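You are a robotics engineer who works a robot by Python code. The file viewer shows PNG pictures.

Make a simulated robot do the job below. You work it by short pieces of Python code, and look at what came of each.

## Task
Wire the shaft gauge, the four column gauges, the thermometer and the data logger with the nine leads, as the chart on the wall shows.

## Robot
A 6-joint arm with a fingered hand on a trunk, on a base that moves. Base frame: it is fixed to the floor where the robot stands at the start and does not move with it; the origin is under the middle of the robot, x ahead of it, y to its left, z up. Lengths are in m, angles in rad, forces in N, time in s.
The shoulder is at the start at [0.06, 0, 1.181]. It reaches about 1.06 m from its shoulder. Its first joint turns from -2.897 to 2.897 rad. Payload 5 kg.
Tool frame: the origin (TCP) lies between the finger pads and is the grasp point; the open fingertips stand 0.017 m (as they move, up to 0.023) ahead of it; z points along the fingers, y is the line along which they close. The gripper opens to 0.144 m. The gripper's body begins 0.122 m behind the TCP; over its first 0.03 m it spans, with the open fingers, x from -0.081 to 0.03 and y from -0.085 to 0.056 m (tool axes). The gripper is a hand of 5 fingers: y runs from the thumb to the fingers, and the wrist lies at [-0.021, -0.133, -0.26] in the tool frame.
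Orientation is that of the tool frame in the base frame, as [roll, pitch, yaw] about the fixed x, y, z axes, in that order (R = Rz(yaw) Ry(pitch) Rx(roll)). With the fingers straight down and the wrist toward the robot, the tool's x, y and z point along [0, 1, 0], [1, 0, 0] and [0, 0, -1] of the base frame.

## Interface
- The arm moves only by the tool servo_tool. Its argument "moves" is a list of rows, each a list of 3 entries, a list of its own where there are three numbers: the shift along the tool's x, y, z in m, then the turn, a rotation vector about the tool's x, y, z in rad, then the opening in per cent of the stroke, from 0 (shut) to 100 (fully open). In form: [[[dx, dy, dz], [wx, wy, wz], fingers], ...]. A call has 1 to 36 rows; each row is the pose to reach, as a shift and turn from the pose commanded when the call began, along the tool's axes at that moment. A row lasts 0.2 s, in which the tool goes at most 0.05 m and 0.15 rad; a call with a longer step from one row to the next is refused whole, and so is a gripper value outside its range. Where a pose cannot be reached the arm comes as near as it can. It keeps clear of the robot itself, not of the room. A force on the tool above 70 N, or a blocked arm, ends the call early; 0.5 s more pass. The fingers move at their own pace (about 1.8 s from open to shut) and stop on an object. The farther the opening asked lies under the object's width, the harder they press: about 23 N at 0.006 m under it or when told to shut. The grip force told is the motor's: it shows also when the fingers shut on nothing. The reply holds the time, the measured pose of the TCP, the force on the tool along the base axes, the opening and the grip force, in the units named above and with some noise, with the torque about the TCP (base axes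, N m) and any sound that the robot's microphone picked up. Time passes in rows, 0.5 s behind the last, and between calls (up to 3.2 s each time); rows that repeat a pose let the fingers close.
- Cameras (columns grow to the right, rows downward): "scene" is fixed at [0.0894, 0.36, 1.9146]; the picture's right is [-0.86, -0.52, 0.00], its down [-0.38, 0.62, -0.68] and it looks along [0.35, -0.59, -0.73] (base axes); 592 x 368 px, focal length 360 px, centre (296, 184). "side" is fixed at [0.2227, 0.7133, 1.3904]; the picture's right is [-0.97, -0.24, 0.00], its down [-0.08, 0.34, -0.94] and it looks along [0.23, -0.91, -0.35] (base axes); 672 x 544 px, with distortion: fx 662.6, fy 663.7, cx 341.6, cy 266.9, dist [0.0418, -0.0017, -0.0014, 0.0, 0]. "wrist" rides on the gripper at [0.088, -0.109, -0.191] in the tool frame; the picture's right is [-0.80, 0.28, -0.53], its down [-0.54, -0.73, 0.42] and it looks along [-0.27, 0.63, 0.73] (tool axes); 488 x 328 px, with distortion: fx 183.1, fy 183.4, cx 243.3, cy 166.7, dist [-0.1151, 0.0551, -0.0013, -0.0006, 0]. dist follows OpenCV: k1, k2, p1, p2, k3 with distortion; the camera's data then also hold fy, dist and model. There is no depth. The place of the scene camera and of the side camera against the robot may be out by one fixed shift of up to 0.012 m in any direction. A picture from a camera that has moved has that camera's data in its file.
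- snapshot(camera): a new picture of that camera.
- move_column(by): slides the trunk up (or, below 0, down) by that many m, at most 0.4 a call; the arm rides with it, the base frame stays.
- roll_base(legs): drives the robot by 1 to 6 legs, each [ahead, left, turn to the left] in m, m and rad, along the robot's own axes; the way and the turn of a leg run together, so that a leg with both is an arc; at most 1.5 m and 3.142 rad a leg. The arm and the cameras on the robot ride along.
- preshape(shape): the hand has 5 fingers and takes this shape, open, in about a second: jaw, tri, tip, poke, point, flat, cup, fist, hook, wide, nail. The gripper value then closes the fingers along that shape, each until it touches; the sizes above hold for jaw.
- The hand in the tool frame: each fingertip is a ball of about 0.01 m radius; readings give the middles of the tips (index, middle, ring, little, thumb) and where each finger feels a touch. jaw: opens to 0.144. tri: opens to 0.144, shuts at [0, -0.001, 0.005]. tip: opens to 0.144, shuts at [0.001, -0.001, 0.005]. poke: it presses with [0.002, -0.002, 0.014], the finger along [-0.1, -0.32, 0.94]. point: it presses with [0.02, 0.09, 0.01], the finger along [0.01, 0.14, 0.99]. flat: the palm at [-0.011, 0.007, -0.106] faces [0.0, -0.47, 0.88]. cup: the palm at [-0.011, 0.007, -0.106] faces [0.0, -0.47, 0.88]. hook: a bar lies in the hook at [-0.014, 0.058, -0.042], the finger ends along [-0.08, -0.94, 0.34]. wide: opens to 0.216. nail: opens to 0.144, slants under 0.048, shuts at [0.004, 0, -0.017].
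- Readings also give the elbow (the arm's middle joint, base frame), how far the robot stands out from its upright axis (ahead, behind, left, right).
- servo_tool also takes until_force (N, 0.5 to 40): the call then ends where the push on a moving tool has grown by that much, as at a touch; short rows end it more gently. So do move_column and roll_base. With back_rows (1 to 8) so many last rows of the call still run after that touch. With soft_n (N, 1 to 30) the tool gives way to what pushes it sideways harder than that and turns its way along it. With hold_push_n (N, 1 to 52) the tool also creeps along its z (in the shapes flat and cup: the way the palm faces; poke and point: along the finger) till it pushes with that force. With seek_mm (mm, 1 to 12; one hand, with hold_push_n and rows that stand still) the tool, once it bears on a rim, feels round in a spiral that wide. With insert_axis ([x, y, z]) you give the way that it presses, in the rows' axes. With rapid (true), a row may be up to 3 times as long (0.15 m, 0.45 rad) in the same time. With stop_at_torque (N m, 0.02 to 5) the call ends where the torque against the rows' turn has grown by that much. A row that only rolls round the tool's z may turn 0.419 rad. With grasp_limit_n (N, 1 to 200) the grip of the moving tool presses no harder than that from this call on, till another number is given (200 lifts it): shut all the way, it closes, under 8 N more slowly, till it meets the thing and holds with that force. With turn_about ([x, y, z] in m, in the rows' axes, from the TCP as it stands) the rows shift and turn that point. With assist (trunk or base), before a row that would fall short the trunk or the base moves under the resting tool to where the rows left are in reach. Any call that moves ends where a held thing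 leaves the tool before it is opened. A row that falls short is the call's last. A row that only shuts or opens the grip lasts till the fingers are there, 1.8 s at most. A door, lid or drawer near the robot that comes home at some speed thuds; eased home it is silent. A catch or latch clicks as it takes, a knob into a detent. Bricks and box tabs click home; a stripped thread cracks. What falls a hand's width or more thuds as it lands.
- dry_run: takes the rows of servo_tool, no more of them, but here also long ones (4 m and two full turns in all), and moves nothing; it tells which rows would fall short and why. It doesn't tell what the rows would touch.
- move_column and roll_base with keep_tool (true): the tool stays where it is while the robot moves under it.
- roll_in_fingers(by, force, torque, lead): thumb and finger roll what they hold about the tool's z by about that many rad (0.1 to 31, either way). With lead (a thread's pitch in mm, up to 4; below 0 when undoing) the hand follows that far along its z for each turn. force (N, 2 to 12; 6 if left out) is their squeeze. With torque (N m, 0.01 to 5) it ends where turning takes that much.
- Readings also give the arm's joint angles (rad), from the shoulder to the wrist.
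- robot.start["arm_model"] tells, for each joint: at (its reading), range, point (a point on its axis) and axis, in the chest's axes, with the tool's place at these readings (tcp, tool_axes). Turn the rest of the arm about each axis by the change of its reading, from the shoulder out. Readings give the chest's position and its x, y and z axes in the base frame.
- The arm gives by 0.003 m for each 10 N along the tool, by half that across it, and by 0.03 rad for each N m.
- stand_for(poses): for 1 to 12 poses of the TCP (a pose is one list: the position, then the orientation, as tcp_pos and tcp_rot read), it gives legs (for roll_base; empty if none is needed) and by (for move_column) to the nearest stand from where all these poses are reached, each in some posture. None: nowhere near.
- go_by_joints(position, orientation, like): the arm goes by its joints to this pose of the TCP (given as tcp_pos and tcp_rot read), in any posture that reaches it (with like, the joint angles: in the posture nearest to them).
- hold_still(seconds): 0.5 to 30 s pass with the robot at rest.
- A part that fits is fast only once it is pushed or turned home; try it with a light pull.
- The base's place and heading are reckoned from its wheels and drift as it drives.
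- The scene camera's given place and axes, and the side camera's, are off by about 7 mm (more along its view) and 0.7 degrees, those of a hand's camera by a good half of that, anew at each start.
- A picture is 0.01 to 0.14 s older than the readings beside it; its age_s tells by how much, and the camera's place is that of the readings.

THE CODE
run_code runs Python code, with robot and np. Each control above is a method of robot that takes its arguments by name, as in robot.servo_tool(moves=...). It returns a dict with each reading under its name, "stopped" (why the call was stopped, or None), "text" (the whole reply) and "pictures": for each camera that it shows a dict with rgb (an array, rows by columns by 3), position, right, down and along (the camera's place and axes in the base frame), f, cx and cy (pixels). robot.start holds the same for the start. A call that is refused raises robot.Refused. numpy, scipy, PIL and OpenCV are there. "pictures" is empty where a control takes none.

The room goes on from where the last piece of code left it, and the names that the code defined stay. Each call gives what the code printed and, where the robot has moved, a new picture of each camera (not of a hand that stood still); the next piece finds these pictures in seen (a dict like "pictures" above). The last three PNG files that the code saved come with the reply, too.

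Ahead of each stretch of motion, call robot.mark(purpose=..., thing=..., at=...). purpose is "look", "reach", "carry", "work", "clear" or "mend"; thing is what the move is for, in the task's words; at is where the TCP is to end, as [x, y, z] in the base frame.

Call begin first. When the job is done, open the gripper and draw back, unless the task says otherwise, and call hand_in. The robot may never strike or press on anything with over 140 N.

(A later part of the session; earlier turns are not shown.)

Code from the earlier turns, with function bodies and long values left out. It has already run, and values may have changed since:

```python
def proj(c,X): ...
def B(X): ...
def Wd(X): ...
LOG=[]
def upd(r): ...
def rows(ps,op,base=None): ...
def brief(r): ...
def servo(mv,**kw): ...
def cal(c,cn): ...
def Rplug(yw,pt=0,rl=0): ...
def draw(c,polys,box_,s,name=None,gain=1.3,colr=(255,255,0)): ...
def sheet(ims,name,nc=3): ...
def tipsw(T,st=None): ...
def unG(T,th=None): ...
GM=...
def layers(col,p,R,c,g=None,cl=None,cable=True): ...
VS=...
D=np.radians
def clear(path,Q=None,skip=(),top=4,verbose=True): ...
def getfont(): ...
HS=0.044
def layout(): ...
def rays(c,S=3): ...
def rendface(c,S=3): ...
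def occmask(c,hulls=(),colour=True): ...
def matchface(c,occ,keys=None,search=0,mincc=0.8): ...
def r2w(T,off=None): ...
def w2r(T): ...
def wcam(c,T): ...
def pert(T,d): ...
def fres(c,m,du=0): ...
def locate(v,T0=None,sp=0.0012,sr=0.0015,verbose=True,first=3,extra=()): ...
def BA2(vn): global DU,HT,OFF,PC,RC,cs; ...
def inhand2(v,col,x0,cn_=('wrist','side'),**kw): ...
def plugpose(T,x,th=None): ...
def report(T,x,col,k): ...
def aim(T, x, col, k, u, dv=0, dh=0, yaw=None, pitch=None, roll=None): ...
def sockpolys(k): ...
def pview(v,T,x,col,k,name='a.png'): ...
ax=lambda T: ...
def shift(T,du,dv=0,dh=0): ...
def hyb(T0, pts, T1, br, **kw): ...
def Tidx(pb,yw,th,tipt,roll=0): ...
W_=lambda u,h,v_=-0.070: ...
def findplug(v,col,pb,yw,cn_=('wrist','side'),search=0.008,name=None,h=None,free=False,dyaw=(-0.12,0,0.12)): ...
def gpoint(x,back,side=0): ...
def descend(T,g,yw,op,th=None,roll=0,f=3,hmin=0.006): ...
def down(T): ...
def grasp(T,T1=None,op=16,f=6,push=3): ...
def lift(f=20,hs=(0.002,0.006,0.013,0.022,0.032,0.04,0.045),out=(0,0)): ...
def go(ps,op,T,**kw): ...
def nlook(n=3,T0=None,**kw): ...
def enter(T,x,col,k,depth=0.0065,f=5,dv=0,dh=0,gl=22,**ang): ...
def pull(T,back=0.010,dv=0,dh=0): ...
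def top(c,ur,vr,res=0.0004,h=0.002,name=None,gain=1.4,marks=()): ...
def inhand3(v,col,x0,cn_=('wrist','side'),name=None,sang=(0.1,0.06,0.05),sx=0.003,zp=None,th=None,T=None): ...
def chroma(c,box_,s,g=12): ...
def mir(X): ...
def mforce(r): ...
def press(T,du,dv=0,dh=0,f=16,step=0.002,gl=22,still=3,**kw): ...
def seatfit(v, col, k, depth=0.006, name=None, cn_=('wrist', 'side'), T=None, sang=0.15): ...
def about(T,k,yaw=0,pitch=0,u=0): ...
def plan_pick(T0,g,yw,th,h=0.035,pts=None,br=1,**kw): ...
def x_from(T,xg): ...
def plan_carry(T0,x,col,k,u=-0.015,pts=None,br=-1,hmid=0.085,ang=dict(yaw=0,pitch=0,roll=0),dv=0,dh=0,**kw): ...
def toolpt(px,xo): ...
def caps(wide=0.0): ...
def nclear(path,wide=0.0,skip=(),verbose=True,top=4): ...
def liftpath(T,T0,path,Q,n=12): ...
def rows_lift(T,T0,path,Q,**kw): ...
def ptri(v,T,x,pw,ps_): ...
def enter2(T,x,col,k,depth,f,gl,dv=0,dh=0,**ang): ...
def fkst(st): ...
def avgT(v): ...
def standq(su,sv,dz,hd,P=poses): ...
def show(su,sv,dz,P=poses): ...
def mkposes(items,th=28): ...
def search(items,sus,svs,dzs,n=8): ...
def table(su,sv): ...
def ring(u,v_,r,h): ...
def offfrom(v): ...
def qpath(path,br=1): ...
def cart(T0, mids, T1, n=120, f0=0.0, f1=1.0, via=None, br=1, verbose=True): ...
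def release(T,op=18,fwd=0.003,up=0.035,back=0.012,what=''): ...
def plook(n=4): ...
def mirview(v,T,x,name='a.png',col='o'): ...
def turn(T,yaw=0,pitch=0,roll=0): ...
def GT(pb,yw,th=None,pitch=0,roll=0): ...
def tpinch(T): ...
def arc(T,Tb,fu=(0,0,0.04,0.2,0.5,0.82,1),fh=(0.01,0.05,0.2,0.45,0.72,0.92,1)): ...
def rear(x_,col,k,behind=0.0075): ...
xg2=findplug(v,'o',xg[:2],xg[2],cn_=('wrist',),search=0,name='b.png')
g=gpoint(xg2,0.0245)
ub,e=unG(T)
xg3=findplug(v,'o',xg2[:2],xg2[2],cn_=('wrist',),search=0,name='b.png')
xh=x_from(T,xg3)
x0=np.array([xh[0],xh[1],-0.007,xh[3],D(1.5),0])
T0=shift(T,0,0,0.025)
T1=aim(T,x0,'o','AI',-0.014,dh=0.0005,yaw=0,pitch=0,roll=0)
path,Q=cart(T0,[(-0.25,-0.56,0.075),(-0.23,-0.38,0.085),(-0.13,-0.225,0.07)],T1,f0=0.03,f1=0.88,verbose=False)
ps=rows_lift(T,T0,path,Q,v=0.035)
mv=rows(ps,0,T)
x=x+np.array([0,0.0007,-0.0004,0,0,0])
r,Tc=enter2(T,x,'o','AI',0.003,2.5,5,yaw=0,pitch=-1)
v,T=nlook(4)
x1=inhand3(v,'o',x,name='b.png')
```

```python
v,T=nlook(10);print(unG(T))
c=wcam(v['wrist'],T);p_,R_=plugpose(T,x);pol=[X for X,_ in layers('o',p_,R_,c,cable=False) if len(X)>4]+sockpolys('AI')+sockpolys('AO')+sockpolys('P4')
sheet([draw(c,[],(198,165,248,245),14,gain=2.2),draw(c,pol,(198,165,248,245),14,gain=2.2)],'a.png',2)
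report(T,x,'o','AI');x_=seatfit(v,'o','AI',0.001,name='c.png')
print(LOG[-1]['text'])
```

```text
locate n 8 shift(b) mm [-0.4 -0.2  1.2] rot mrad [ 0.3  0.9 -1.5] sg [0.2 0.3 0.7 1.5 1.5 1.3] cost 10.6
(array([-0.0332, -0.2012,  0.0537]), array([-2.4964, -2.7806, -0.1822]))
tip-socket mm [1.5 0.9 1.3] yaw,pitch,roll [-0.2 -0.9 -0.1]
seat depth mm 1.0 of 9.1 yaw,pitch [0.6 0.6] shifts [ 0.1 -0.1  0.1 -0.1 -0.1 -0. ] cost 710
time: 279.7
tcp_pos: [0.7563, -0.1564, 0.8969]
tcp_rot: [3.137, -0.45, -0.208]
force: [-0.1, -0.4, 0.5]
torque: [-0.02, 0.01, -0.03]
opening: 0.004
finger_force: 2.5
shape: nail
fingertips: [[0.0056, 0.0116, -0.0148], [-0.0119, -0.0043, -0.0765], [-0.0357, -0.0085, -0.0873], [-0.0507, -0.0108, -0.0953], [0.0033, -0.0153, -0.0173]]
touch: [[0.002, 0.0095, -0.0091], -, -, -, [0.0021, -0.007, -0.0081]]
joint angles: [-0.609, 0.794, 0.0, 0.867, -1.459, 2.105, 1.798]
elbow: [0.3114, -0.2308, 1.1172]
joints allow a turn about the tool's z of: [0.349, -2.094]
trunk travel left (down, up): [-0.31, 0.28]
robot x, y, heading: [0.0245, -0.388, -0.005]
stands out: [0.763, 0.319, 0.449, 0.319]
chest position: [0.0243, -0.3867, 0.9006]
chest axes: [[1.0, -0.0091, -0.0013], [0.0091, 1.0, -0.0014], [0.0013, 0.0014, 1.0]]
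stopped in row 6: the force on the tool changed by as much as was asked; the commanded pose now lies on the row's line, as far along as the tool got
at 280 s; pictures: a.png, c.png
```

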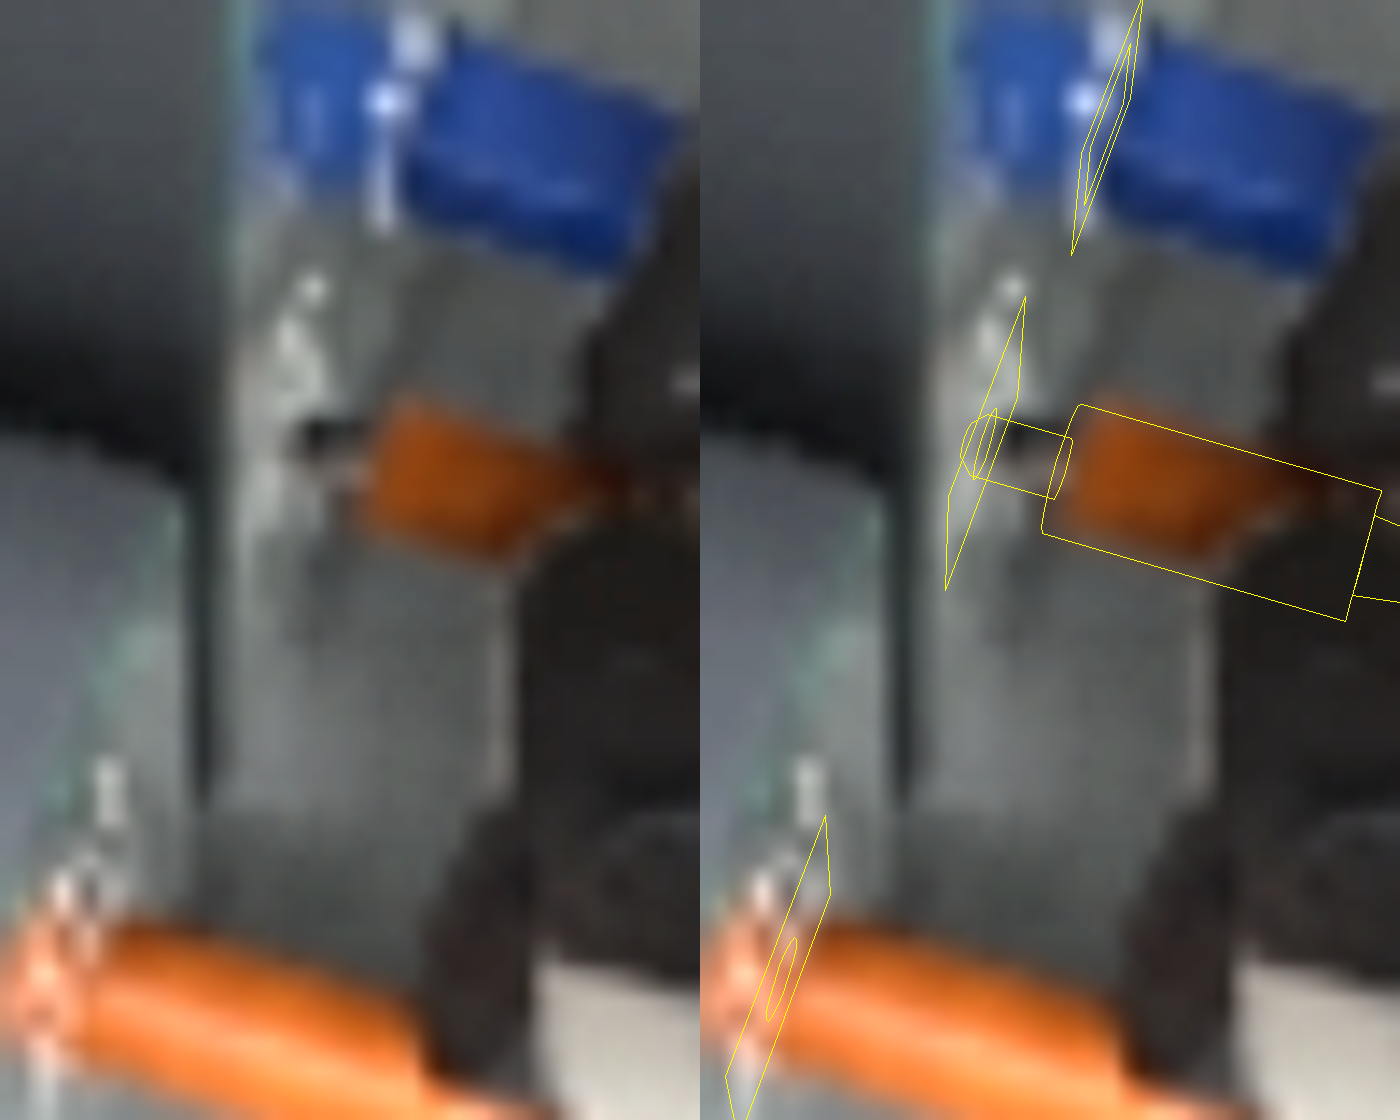

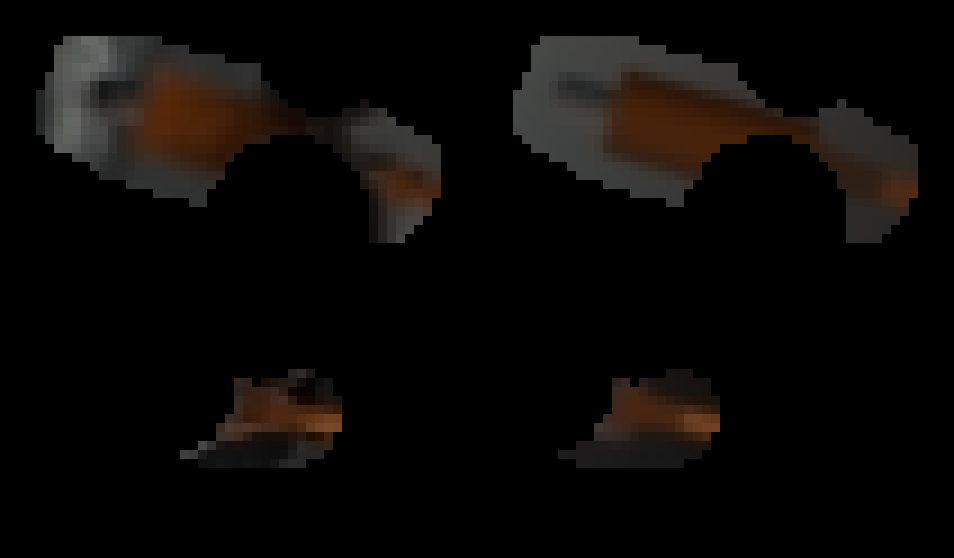

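```python
Tc=T
ps=[shift(T,0,0,-0.0003),shift(T,0.002,0,-0.0006),shift(T,0.004,0,-0.0007),shift(T,0.0052,0,-0.0007),shift(T,0.0052,0,-0.0007),shift(T,0.0052,0,-0.0007)]
r=servo(rows(ps,0,T),until_force=6,grasp_limit_n=10);Tc=ps[-1]
v,T=nlook(6);print(unG(T),unG(Tc),r['fingertips'][0],r['fingertips'][4])
x1=inhand3(v,'o',x);report(T,x1,'o','AI');x_=seatfit(v,'o','AI',0.004,name='c.png')
c=wcam(v['wrist'],T);p_,R_=plugpose(T,x);pol=[X for X,_ in layers('o',p_,R_,c,cable=False) if len(X)>4]+sockpolys('AI')+sockpolys('AO')+sockpolys('P4')
sheet([draw(c,[],(198,175,268,235),10,gain=2.2),draw(c,pol,(198,175,268,235),10,gain=2.2)],'a.png',2)
```

```text
t 281.0 stop stopped in row 4: the force on the tool changed by as much as was asked; the commanded pose now lies on the row's line, as far along as the tool got B [-0.0294 -0.2091  0.0346] F(b) [-1.8364  1.9281  2.2   ] T [-0.0412 -0.0574 -0.01  ] op 0.003 ff 8.2 q [-0.607  0.791  0.873 -1.457  2.1    1.801]
   > touch: [[0.001, 0.0095, -0.0091], -, -, -, [0.0022, -0.0081, -0.0084]]
   > joints allow a turn about the tool's z of: [0.349, -2.094]
   > stopped in row 4: the force on the tool changed by as much as was asked; the commanded pose now lies on the row's line, as far along as the tool got
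locate n 8 shift(b) mm [-0.5 -0.4  0.3] rot mrad [ 1.5  0.8 -4. ] sg [0.2 0.2 0.6 1.7 1.4 1.2] cost 12.3
(array([-0.0329, -0.2018,  0.0525]), array([-2.553 , -2.7454, -0.1393])) (array([-0.028 , -0.2012,  0.053 ]), array([-2.4964, -2.7806, -0.1822])) [0.0056, 0.0116, -0.0148] [0.0033, -0.0153, -0.0173]
in hand mm [25.3  0.9 -7.1] [ 1.2  2.8 -0. ] at pinch y,z [ 0.4 -8.3] prior [ 0.2 -5.6] shift [-0.   0.1 -0.3] cost 523
tip-socket mm [ 1.1 -1.3  0.2] yaw,pitch,roll [-1.4  0.  -0.1]
seat depth mm 1.2 of 9.1 yaw,pitch [0.9 0.9] shifts [ 0.  -0.1  0.1 -0.  -0.  -0. ] cost 596
at 281 s; pictures: scene, wrist, side, c.png, a.png
```

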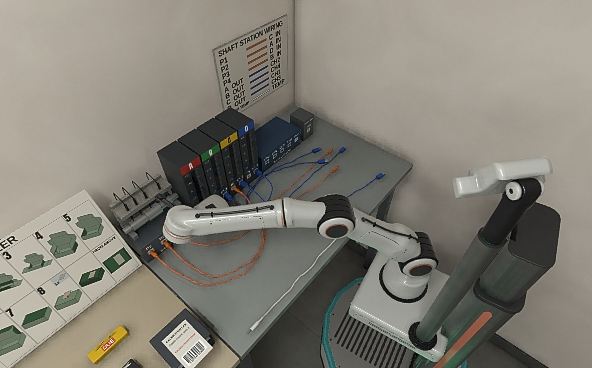

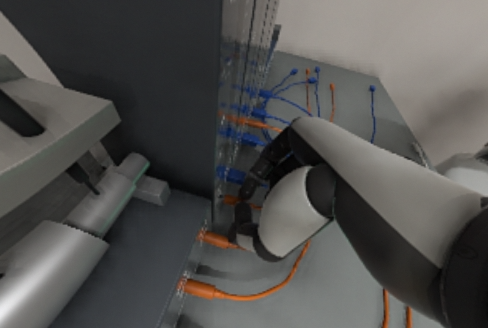

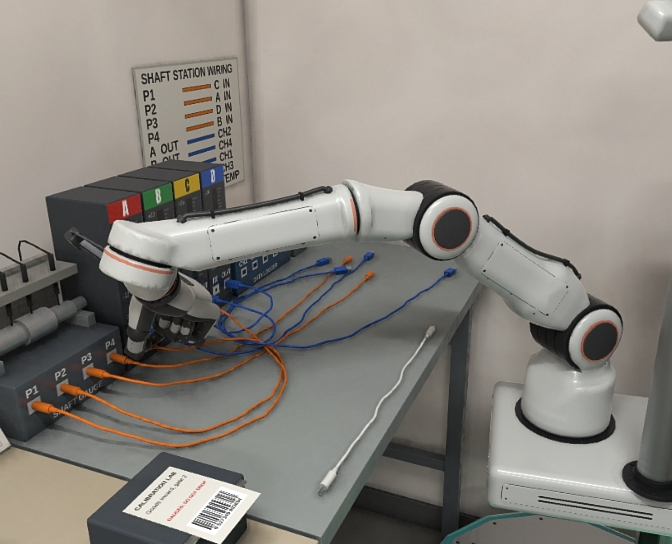

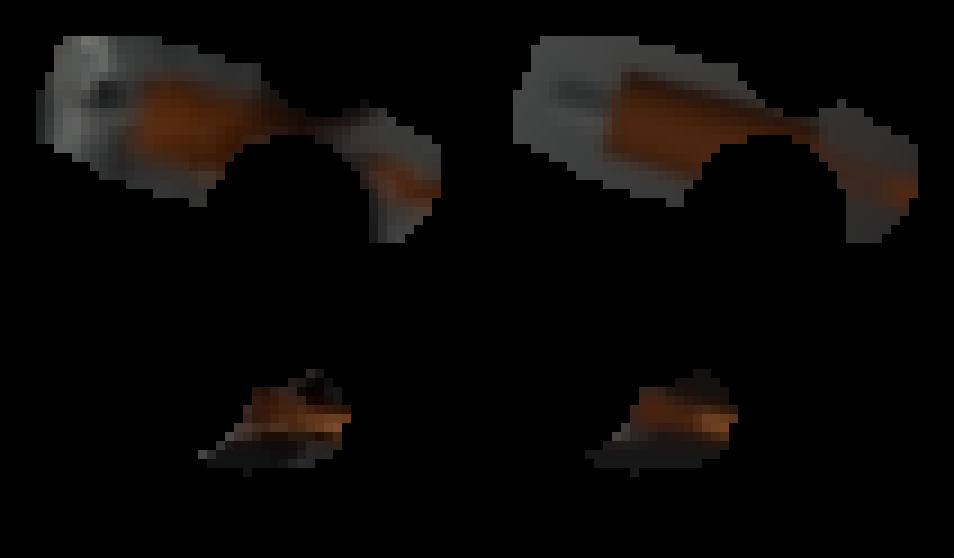

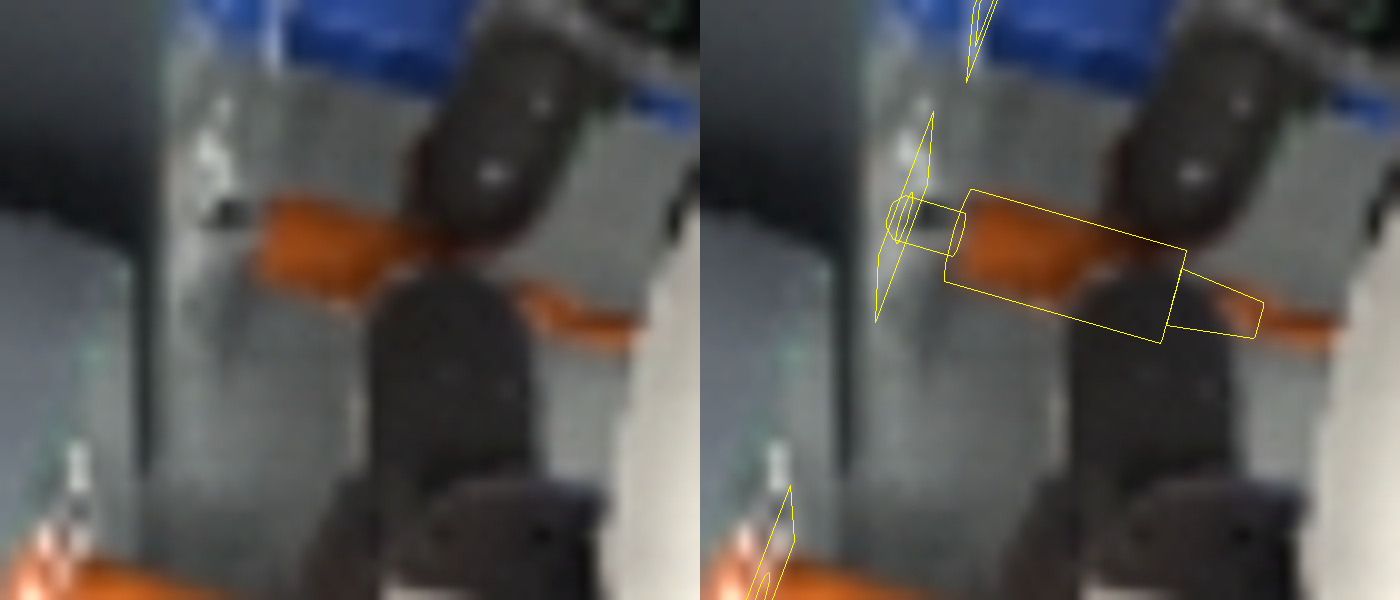

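```python
Ta=about(T,'AI',yaw=-1,pitch=-2);Tb=about(T,'AI',yaw=-1.8,pitch=-3.8)
ps=[Ta,shift(Tb,0.0008),shift(Tb,0.0025),shift(Tb,0.0042),shift(Tb,0.0055),shift(Tb,0.0055),shift(Tb,0.0055)]
print(unG(ps[-1]));clear(ps,top=6);nclear(ps[-1:]);nclear([T])
```

```text
(array([-0.0268, -0.2008,  0.0547]), array([-4.3668, -6.5416, -0.3095]))
clear [(('ip', 'gauge'), 0.013, 4), (('thumb', 'cols'), 0.015, 4), (('thumb', 'gauge'), 0.016, 4), (('idx', 'cols'), 0.018, 4), (('dip', 'cols'), 0.02, 4), (('ip', 'cols'), 0.027, 4)]
plug clear mm [(('idx', 'AO'), 1.1, 0), (('thumb', 'P4'), 1.9, 0), (('idx2', 'AO'), 2.7, 0), (('mid', 'AO'), 17.5, 0)]
plug clear mm [(('idx', 'AO'), 0.8, 0), (('thumb', 'P4'), 1.7, 0), (('idx2', 'AO'), 2.7, 0), (('mid', 'AO'), 15.8, 0)]
at 281 s; pictures: none, as the robot has not moved
```

```python
r=servo(rows(ps,0,T),until_force=8,grasp_limit_n=10);Tc=ps[-1]
v,T=nlook(6);print(unG(T),unG(Tc),r['fingertips'][0],r['fingertips'][4])
x1=inhand3(v,'o',x1);report(T,x1,'o','AI');x_=seatfit(v,'o','AI',0.004,name='c.png')
c=wcam(v['wrist'],T);p_,R_=plugpose(T,x);pol=[X for X,_ in layers('o',p_,R_,c,cable=False) if len(X)>4]+sockpolys('AI')+sockpolys('AO')+sockpolys('P4')
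sheet([draw(c,[],(198,175,268,235),10,gain=2.2),draw(c,pol,(198,175,268,235),10,gain=2.2)],'a.png',2)
```

```text
t 282.5 stop None B [-0.0266 -0.2089  0.0372] F(b) [-7.3286  1.4324  1.4   ] T [-0.0445 -0.0377  0.01  ] op 0.0039 ff 9.5 q [-0.588  0.897  0.667 -1.541  2.288  1.593]
   > mean force: [-6.22, 1.94, 1.34]
   > touch: [[-0.0001, 0.0078, -0.0094], -, -, -, [0.0022, -0.0072, -0.0092]]
   > joints allow a turn about the tool's z of: [0.175, -2.094]
locate n 2 shift(b) mm [ 3.1 -0.   1.5] rot mrad [-0.7  0.5 -0.3] sg [0.4 1.3 0.7 1.6 1.7 1.5] cost 3.8
(array([-0.0256, -0.2005,  0.0562]), array([-4.0786, -6.6675, -0.243 ])) (array([-0.0268, -0.2008,  0.0547]), array([-4.3668, -6.5416, -0.3095])) [0.0056, 0.0116, -0.0148] [0.0018, -0.0156, -0.0184]
in hand mm [23.9  1.9 -4.8] [3.9 7.  0. ] at pinch y,z [ 0.3 -7.7] prior [ 0.4 -4.9] shift [-0.1  0.2 -1. ] cost 651
tip-socket mm [6.7 0.6 4.7] yaw,pitch,roll [-0.2  0.3  0.2]
seat depth mm 6.0 of 9.1 yaw,pitch [ 2.2 -2. ] shifts [ 0.2 -0.1  0.1 -0.2 -0.1 -0.1] cost 640
at 283 s; pictures: scene, wrist, side, c.png, a.png
```

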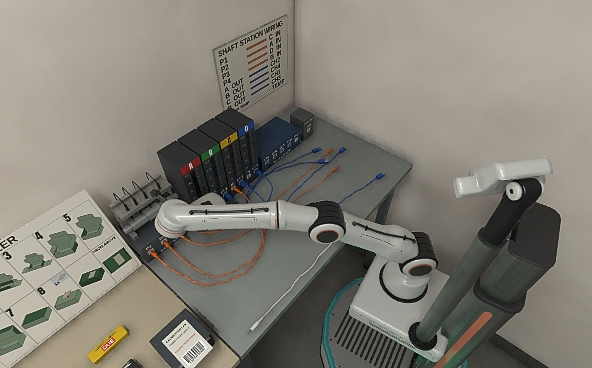

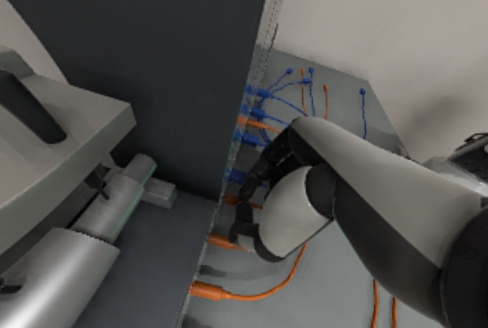

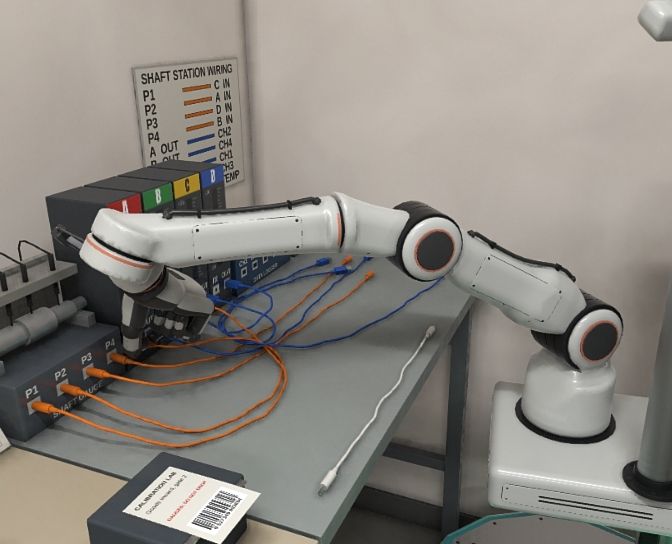

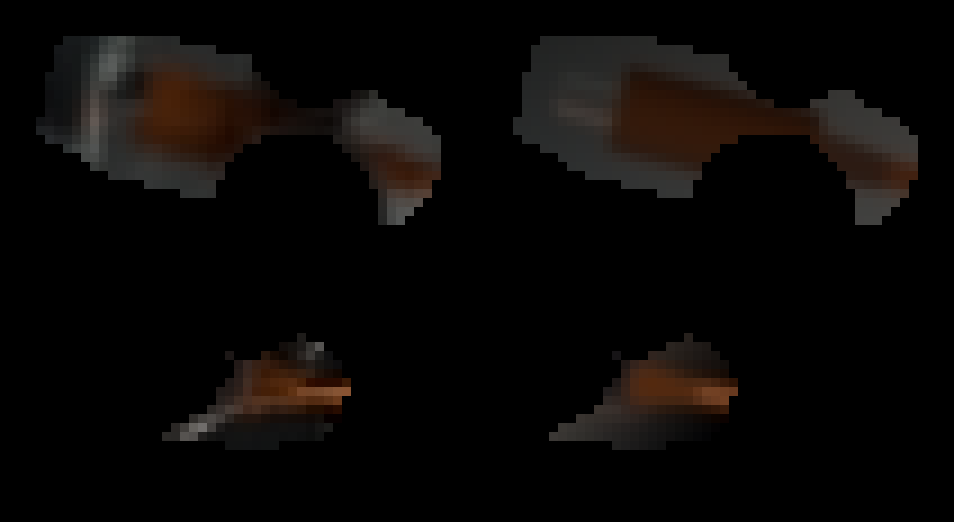

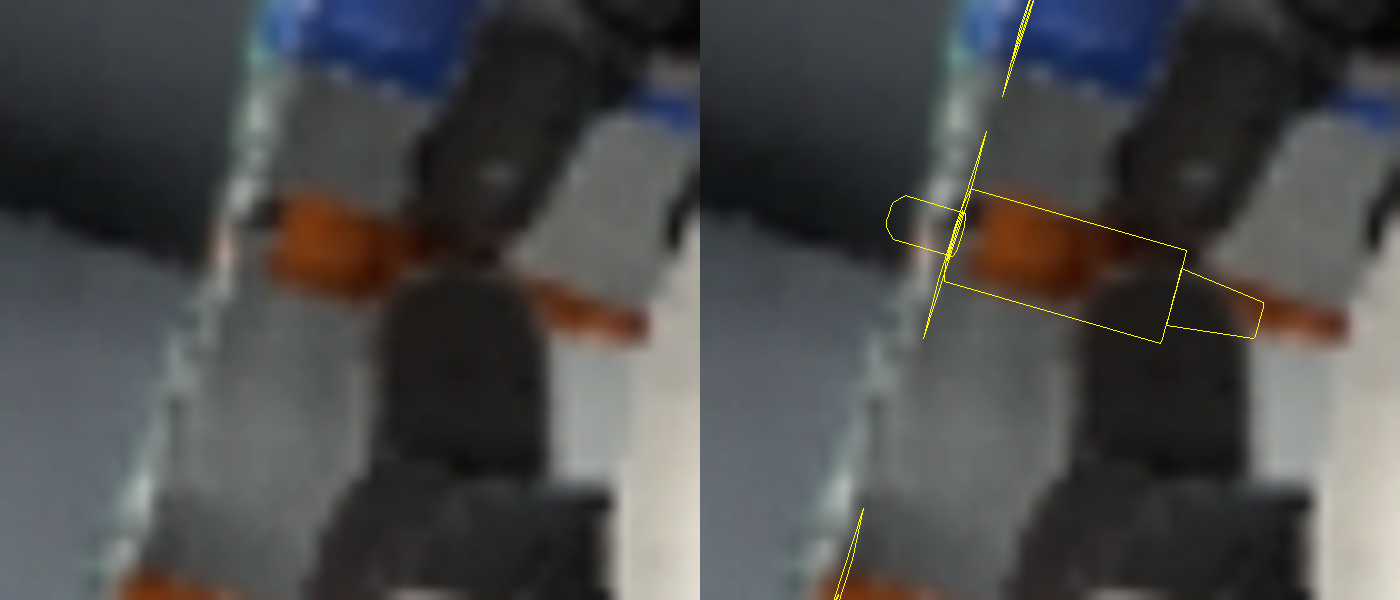

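```python
Tp=r2w(avgT(v));Tp=shift(Tp,-0.0005,-0.0003,0.0005);print(unG(Tp));v['T']=Tp;T=Tp
x_=seatfit(v,'o','AI',0.004,name='c.png',T=Tp)
c=wcam(v['wrist'],T);R_=Rplug(x_[1],x_[2],0);p_=Wd([0,VS['AI'],HS])+R_[:,0]*(x_[0]-GM['o'][3]);pol=[X for X,_ in layers('o',p_,R_,c,cable=False) if len(X)>4]+sockpolys('AI')+sockpolys('AO')+sockpolys('P4')
sheet([draw(c,[],(198,165,268,255),10,gain=2.2),draw(c,pol,(198,165,268,255),10,gain=2.2)],'a.png',2)
```

```text
(array([-0.0292, -0.2008,  0.0552]), array([-4.058 , -6.644 , -0.2012]))
seat depth mm 2.7 of 9.1 yaw,pitch [ 1.2 -2.8] shifts [ 0.  -0.1  0.1 -0.1 -0.  -0. ] cost 582
at 283 s; pictures: c.png, a.png
```

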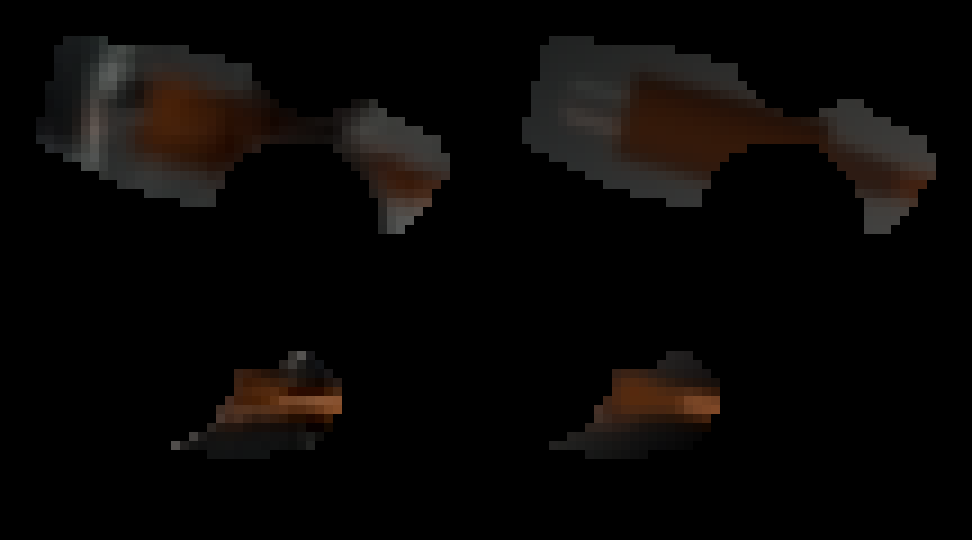

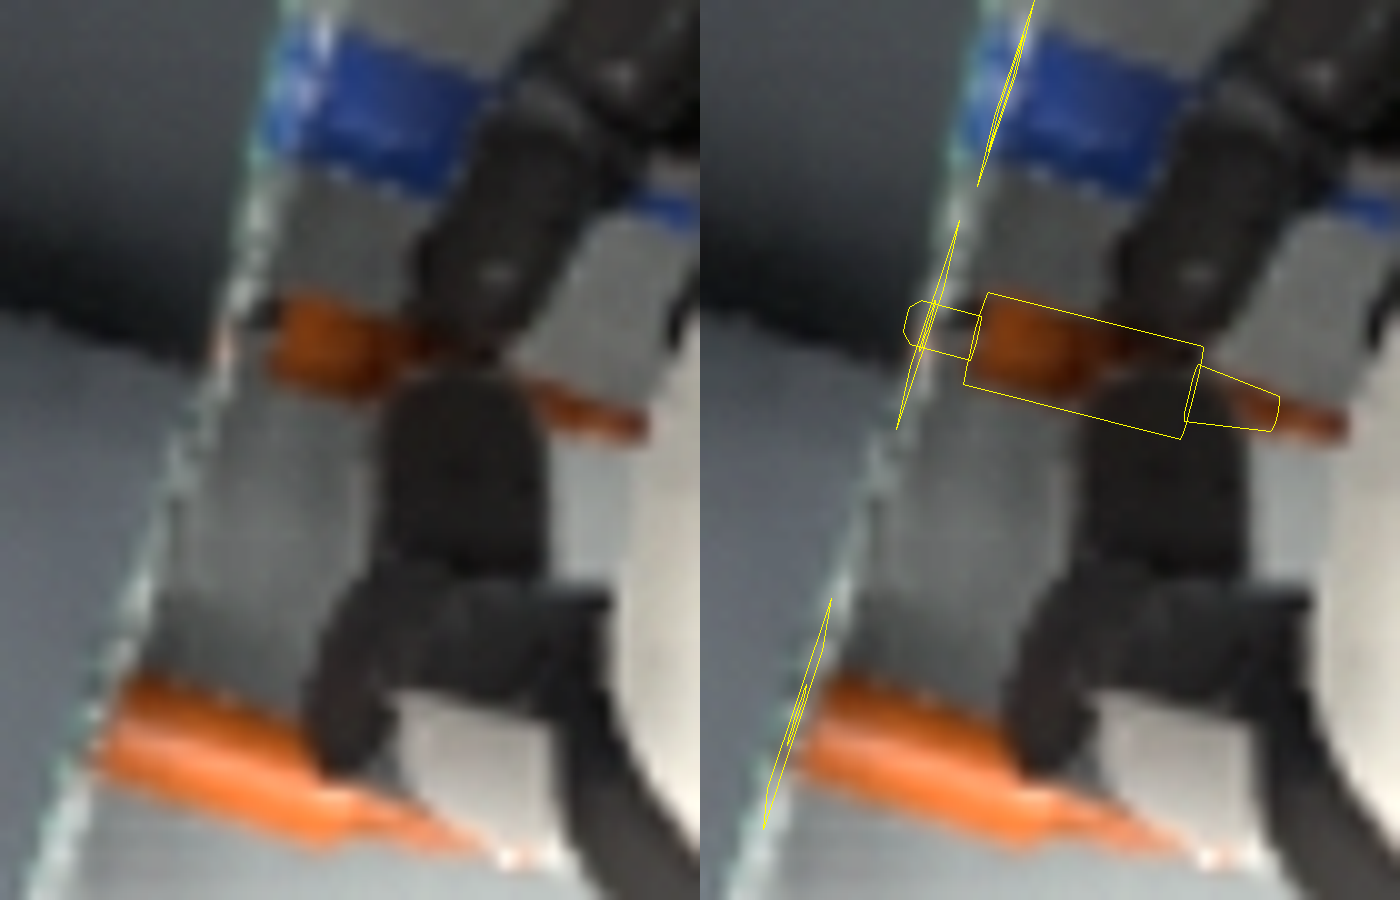

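```python
ps=[Tc,Tc,shift(Tc,0.0015,0,-0.0005),shift(Tc,0.003,0,-0.0009),shift(Tc,0.0042,0,-0.001),shift(Tc,0.0042,0,-0.001),shift(Tc,0.0042,0,-0.001)]
robot.mark(purpose='work',thing='orange plug of the P2 lead into A IN',at=[float(x) for x in w2r(shift(T,0.003))[0]])
r=servo(rows(ps,0,Tc),grasp_limit_n=18);Tc=ps[-1]
v,T=plook(6);T=shift(T,-0.0002,-0.0003,0.0005);v['T']=T;print(unG(T),unG(Tc),r['fingertips'][0],r['fingertips'][4])
x_=seatfit(v,'o','AI',0.005,name='c.png')
c=wcam(v['wrist'],T);R_=Rplug(x_[1],x_[2],0);p_=Wd([0,VS['AI'],HS])+R_[:,0]*(x_[0]-GM['o'][3]);pol=[X for X,_ in layers('o',p_,R_,c,cable=False) if len(X)>4]+sockpolys('AI')+sockpolys('AO')+sockpolys('P4')
sheet([draw(c,[],(198,165,268,255),10,gain=2.2),draw(c,pol,(198,165,268,255),10,gain=2.2)],'a.png',2)
```

```text
t 284.0 stop None B [-0.0221 -0.2091  0.0357] F(b) [-8.0209  0.7108  3.    ] T [-0.1284 -0.0819 -0.08  ] op 0.0024 ff 17.9 q [-0.585  0.918  0.634 -1.553  2.304  1.573]
   > mean force: [-8.21, 1.59, 2.73]
   > touch: [[0.0024, 0.0071, -0.0091], -, -, -, [0.0009, -0.0062, -0.0089]]
   > joints allow a turn about the tool's z of: [0.175, -2.094]
(array([-0.0237, -0.2017,  0.0535]), array([-4.2199, -6.6046, -0.2775])) (array([-0.0226, -0.2008,  0.0537]), array([-4.3668, -6.5416, -0.3095])) [0.0064, 0.0108, -0.0156] [0.0026, -0.0141, -0.0174]
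seat depth mm 5.5 of 9.1 yaw,pitch [ 2.9 -0.7] shifts [ 0.  -0.2  0.1 -0.   0.  -0.1] cost 440
at 284 s; pictures: scene, wrist, side, c.png, a.png
```

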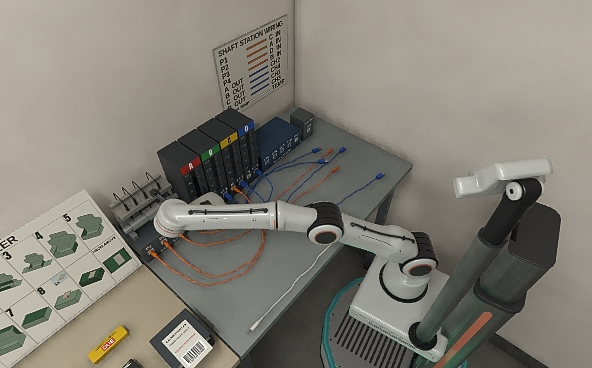

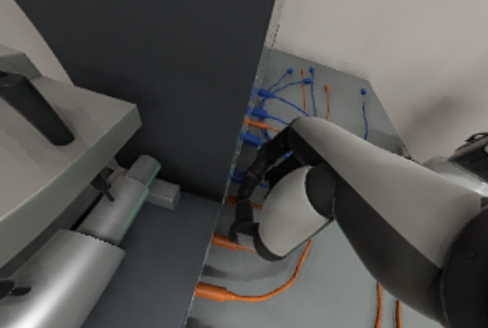

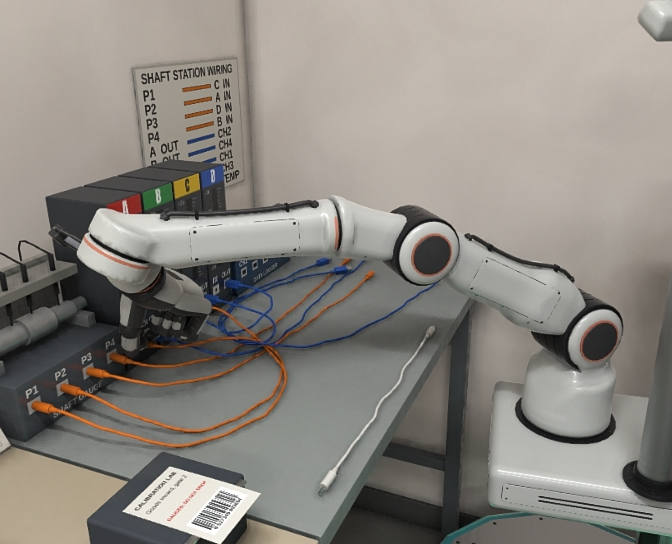

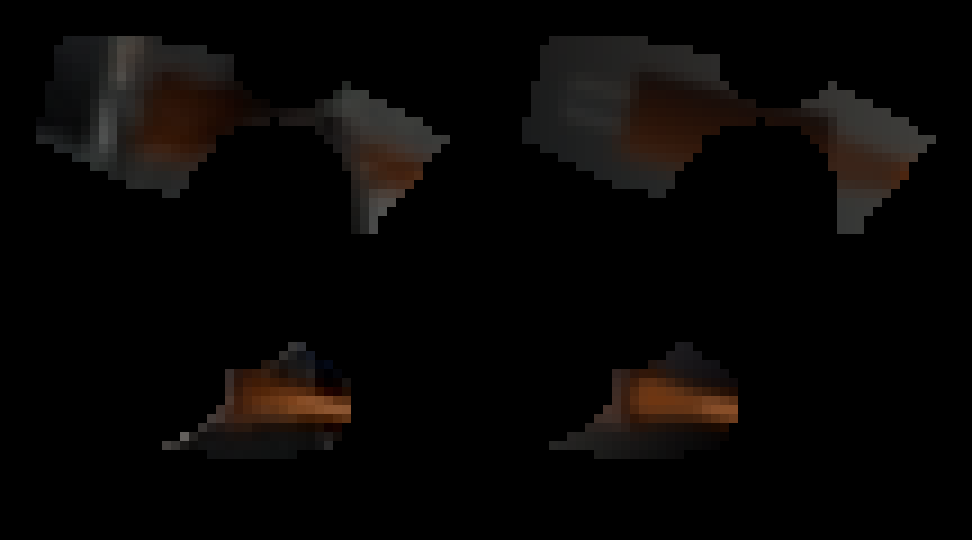

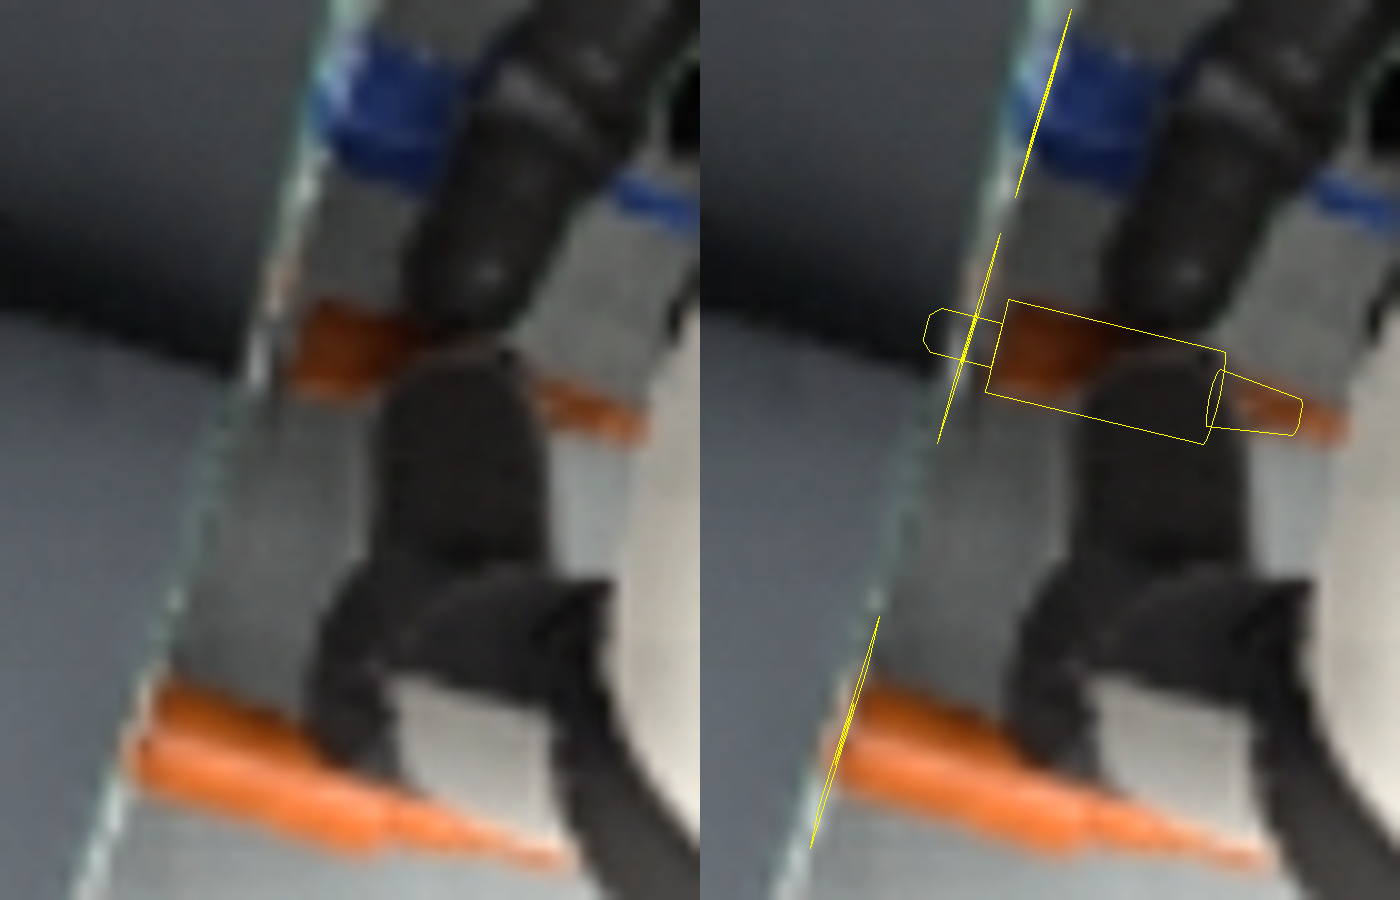

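```python
def backoff(Tc,k,what,op=15,th=None,roll=0):
    Tb=GT([-0.052,VS[k],0.073],D(-1),th,roll=D(roll))
    robot.mark(purpose='clear',thing=what,at=[float(x) for x in w2r(Tb)[0]])
    T1=shift(Tc,-0.002,0,0.0003)
    return servo(rows([T1]+arc(T1,Tb,fu=(0,0.04,0.2,0.5,0.82,1),fh=(0.05,0.2,0.45,0.72,0.92,1)),op,Tc))
def tipin(T,g,what,op=9,th=None,roll=1,yaw=-1):
    Tg=GT(g,D(yaw),th,roll=D(roll))
    robot.mark(purpose='reach',thing=what,at=[float(x) for x in w2r(Tg)[0]])
    r=upd(robot.preshape(shape='tip'));brief(r)
    ps=arc(T,Tg,fu=[0.1,0.25,0.4,0.55,0.7,0.8,0.88,0.94,0.98,1,1,1],fh=[0,0,0.01,0.02,0.04,0.08,0.16,0.32,0.55,0.78,0.93,1])
    return servo(rows(ps,op,T)),Tg
def sview(v,T,k,name='a.png'):
    p=Wd([-0.015,VS[k],HS]);c=wcam(v['wrist'],T);c2=cal(v['side'],'side');uw=proj(c,p)[0];uv=proj(c2,p)[0]
    sheet([draw(c,[],(uw[0]-25,uw[1]-25,uw[0]+45,uw[1]+25),10,gain=1.9),draw(c2,[],(uv[0]-20,uv[1]-25,uv[0]+50,uv[1]+25),10,gain=1.7)],name,2)
r=backoff(Tc,'AI','orange plug half in A IN, to grip it anew from behind')
v,T=nlook(4);print(tpinch(T));x_=seatfit(v,'o','AI',0.005,name='c.png');print(rear(x_,'o','AI',0.008));sview(v,T,'AI')
```

```text
t 285.9 stop None B [-0.0553 -0.209   0.0741] F(b) [-0.5258  0.1164 -0.6   ] T [-0.0081  0.0493  0.03  ] op 0.0226 ff 0.0 q [-0.646  0.656  1.012 -1.461  2.061  1.861]
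   > joints allow a turn about the tool's z of: [0.698, -2.094]
locate n 19 shift(b) mm [-0.6  0.5 -0.1] rot mrad [-0.5  0.7 -0.9] sg [0.1 0.2 0.3 1.4 1.2 1. ] cost 15.3
[-0.0508 -0.2011  0.0714]
seat depth mm 4.8 of 9.1 yaw,pitch [ 1.3 -0.9] shifts [-0.2  0.2 -0.1  0.3 -0.1  0.4] cost 1205
[-0.0403 -0.2019  0.0446]
at 286 s; pictures: scene, wrist, side, c.png, a.png
```

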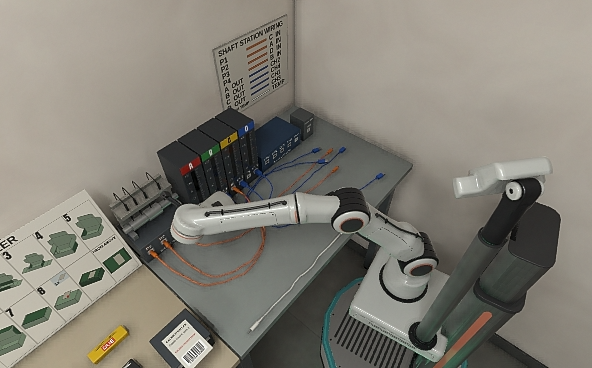

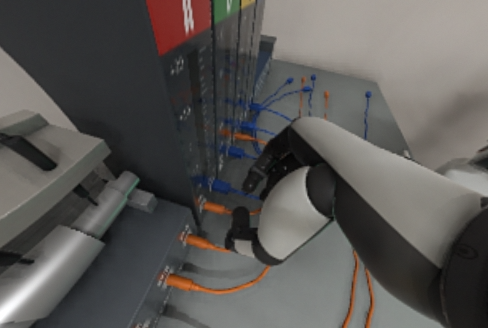

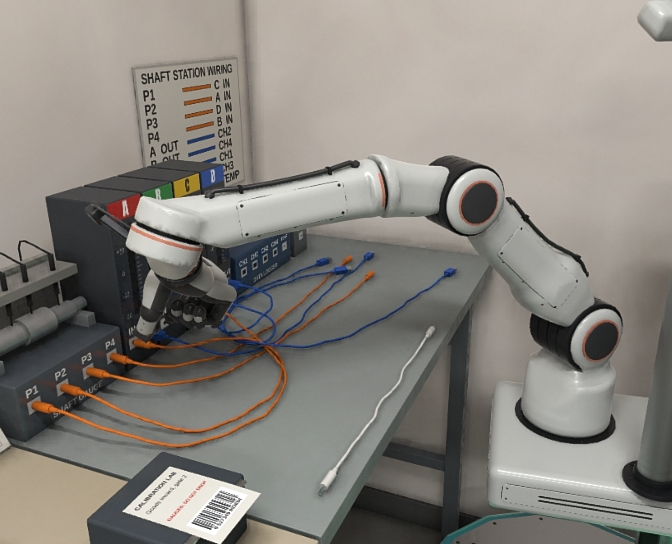

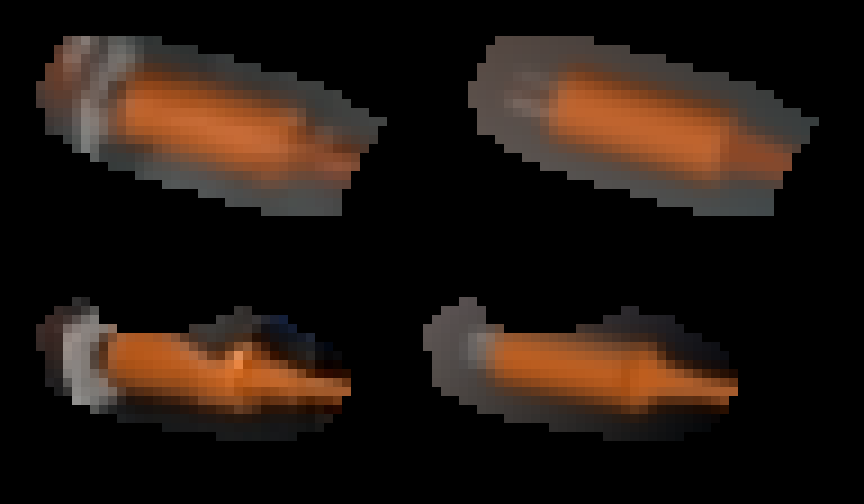

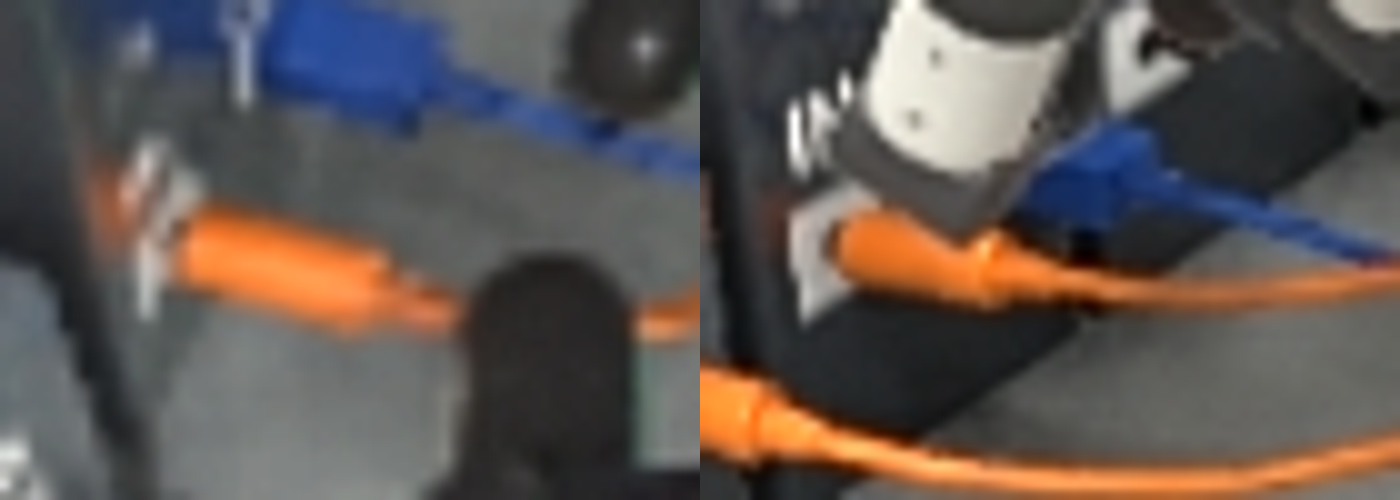

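```python
r,Tc=tipin(T,[-0.041,-0.2018,0.0435],'rear of the orange plug in A IN',op=10)
v,T=nlook(4);print(tpinch(T),B(tipsw(T,v['st'])[[0,4]]));x2=seatfit(v,'o','AI',0.005,name='c.png');print(rear(x2,'o','AI',0.008));sview(v,T,'AI')
```

```text
t 286.8 stop None B [-0.0565 -0.2091  0.0734] F(b) [0.3462 0.3608 0.8   ] T [-0.0214  0.0066 -0.02  ] op 0.1339 ff 0.1 q [-0.646  0.656  1.012 -1.461  2.065  1.857]
t 289.8 stop None B [-0.046  -0.2098  0.0462] F(b) [0.4125 0.5744 0.3   ] T [-0.0099 -0.0016  0.    ] op 0.0155 ff 0.0 q [-0.632  0.686  1.025 -1.421  2.007  1.918]
   > joints allow a turn about the tool's z of: [0.873, -2.094]
locate n 16 shift(b) mm [-0.5  0.3  0.1] rot mrad [-1.8  2.6 -3.1] sg [0.1 0.2 0.3 1.7 1.3 1.2] cost 20.9
[-0.0416 -0.2021  0.0449] [[-0.041  -0.2203  0.0436]
 [-0.0426 -0.1852  0.0454]]
seat depth mm 5.7 of 9.1 yaw,pitch [4.3 4.1] shifts [-0.5 -0.  -0.1  0.6  0.2  0.1] cost 1134
[-0.0392 -0.2039  0.0412]
at 290 s; pictures: scene, wrist, side, c.png, a.png
```

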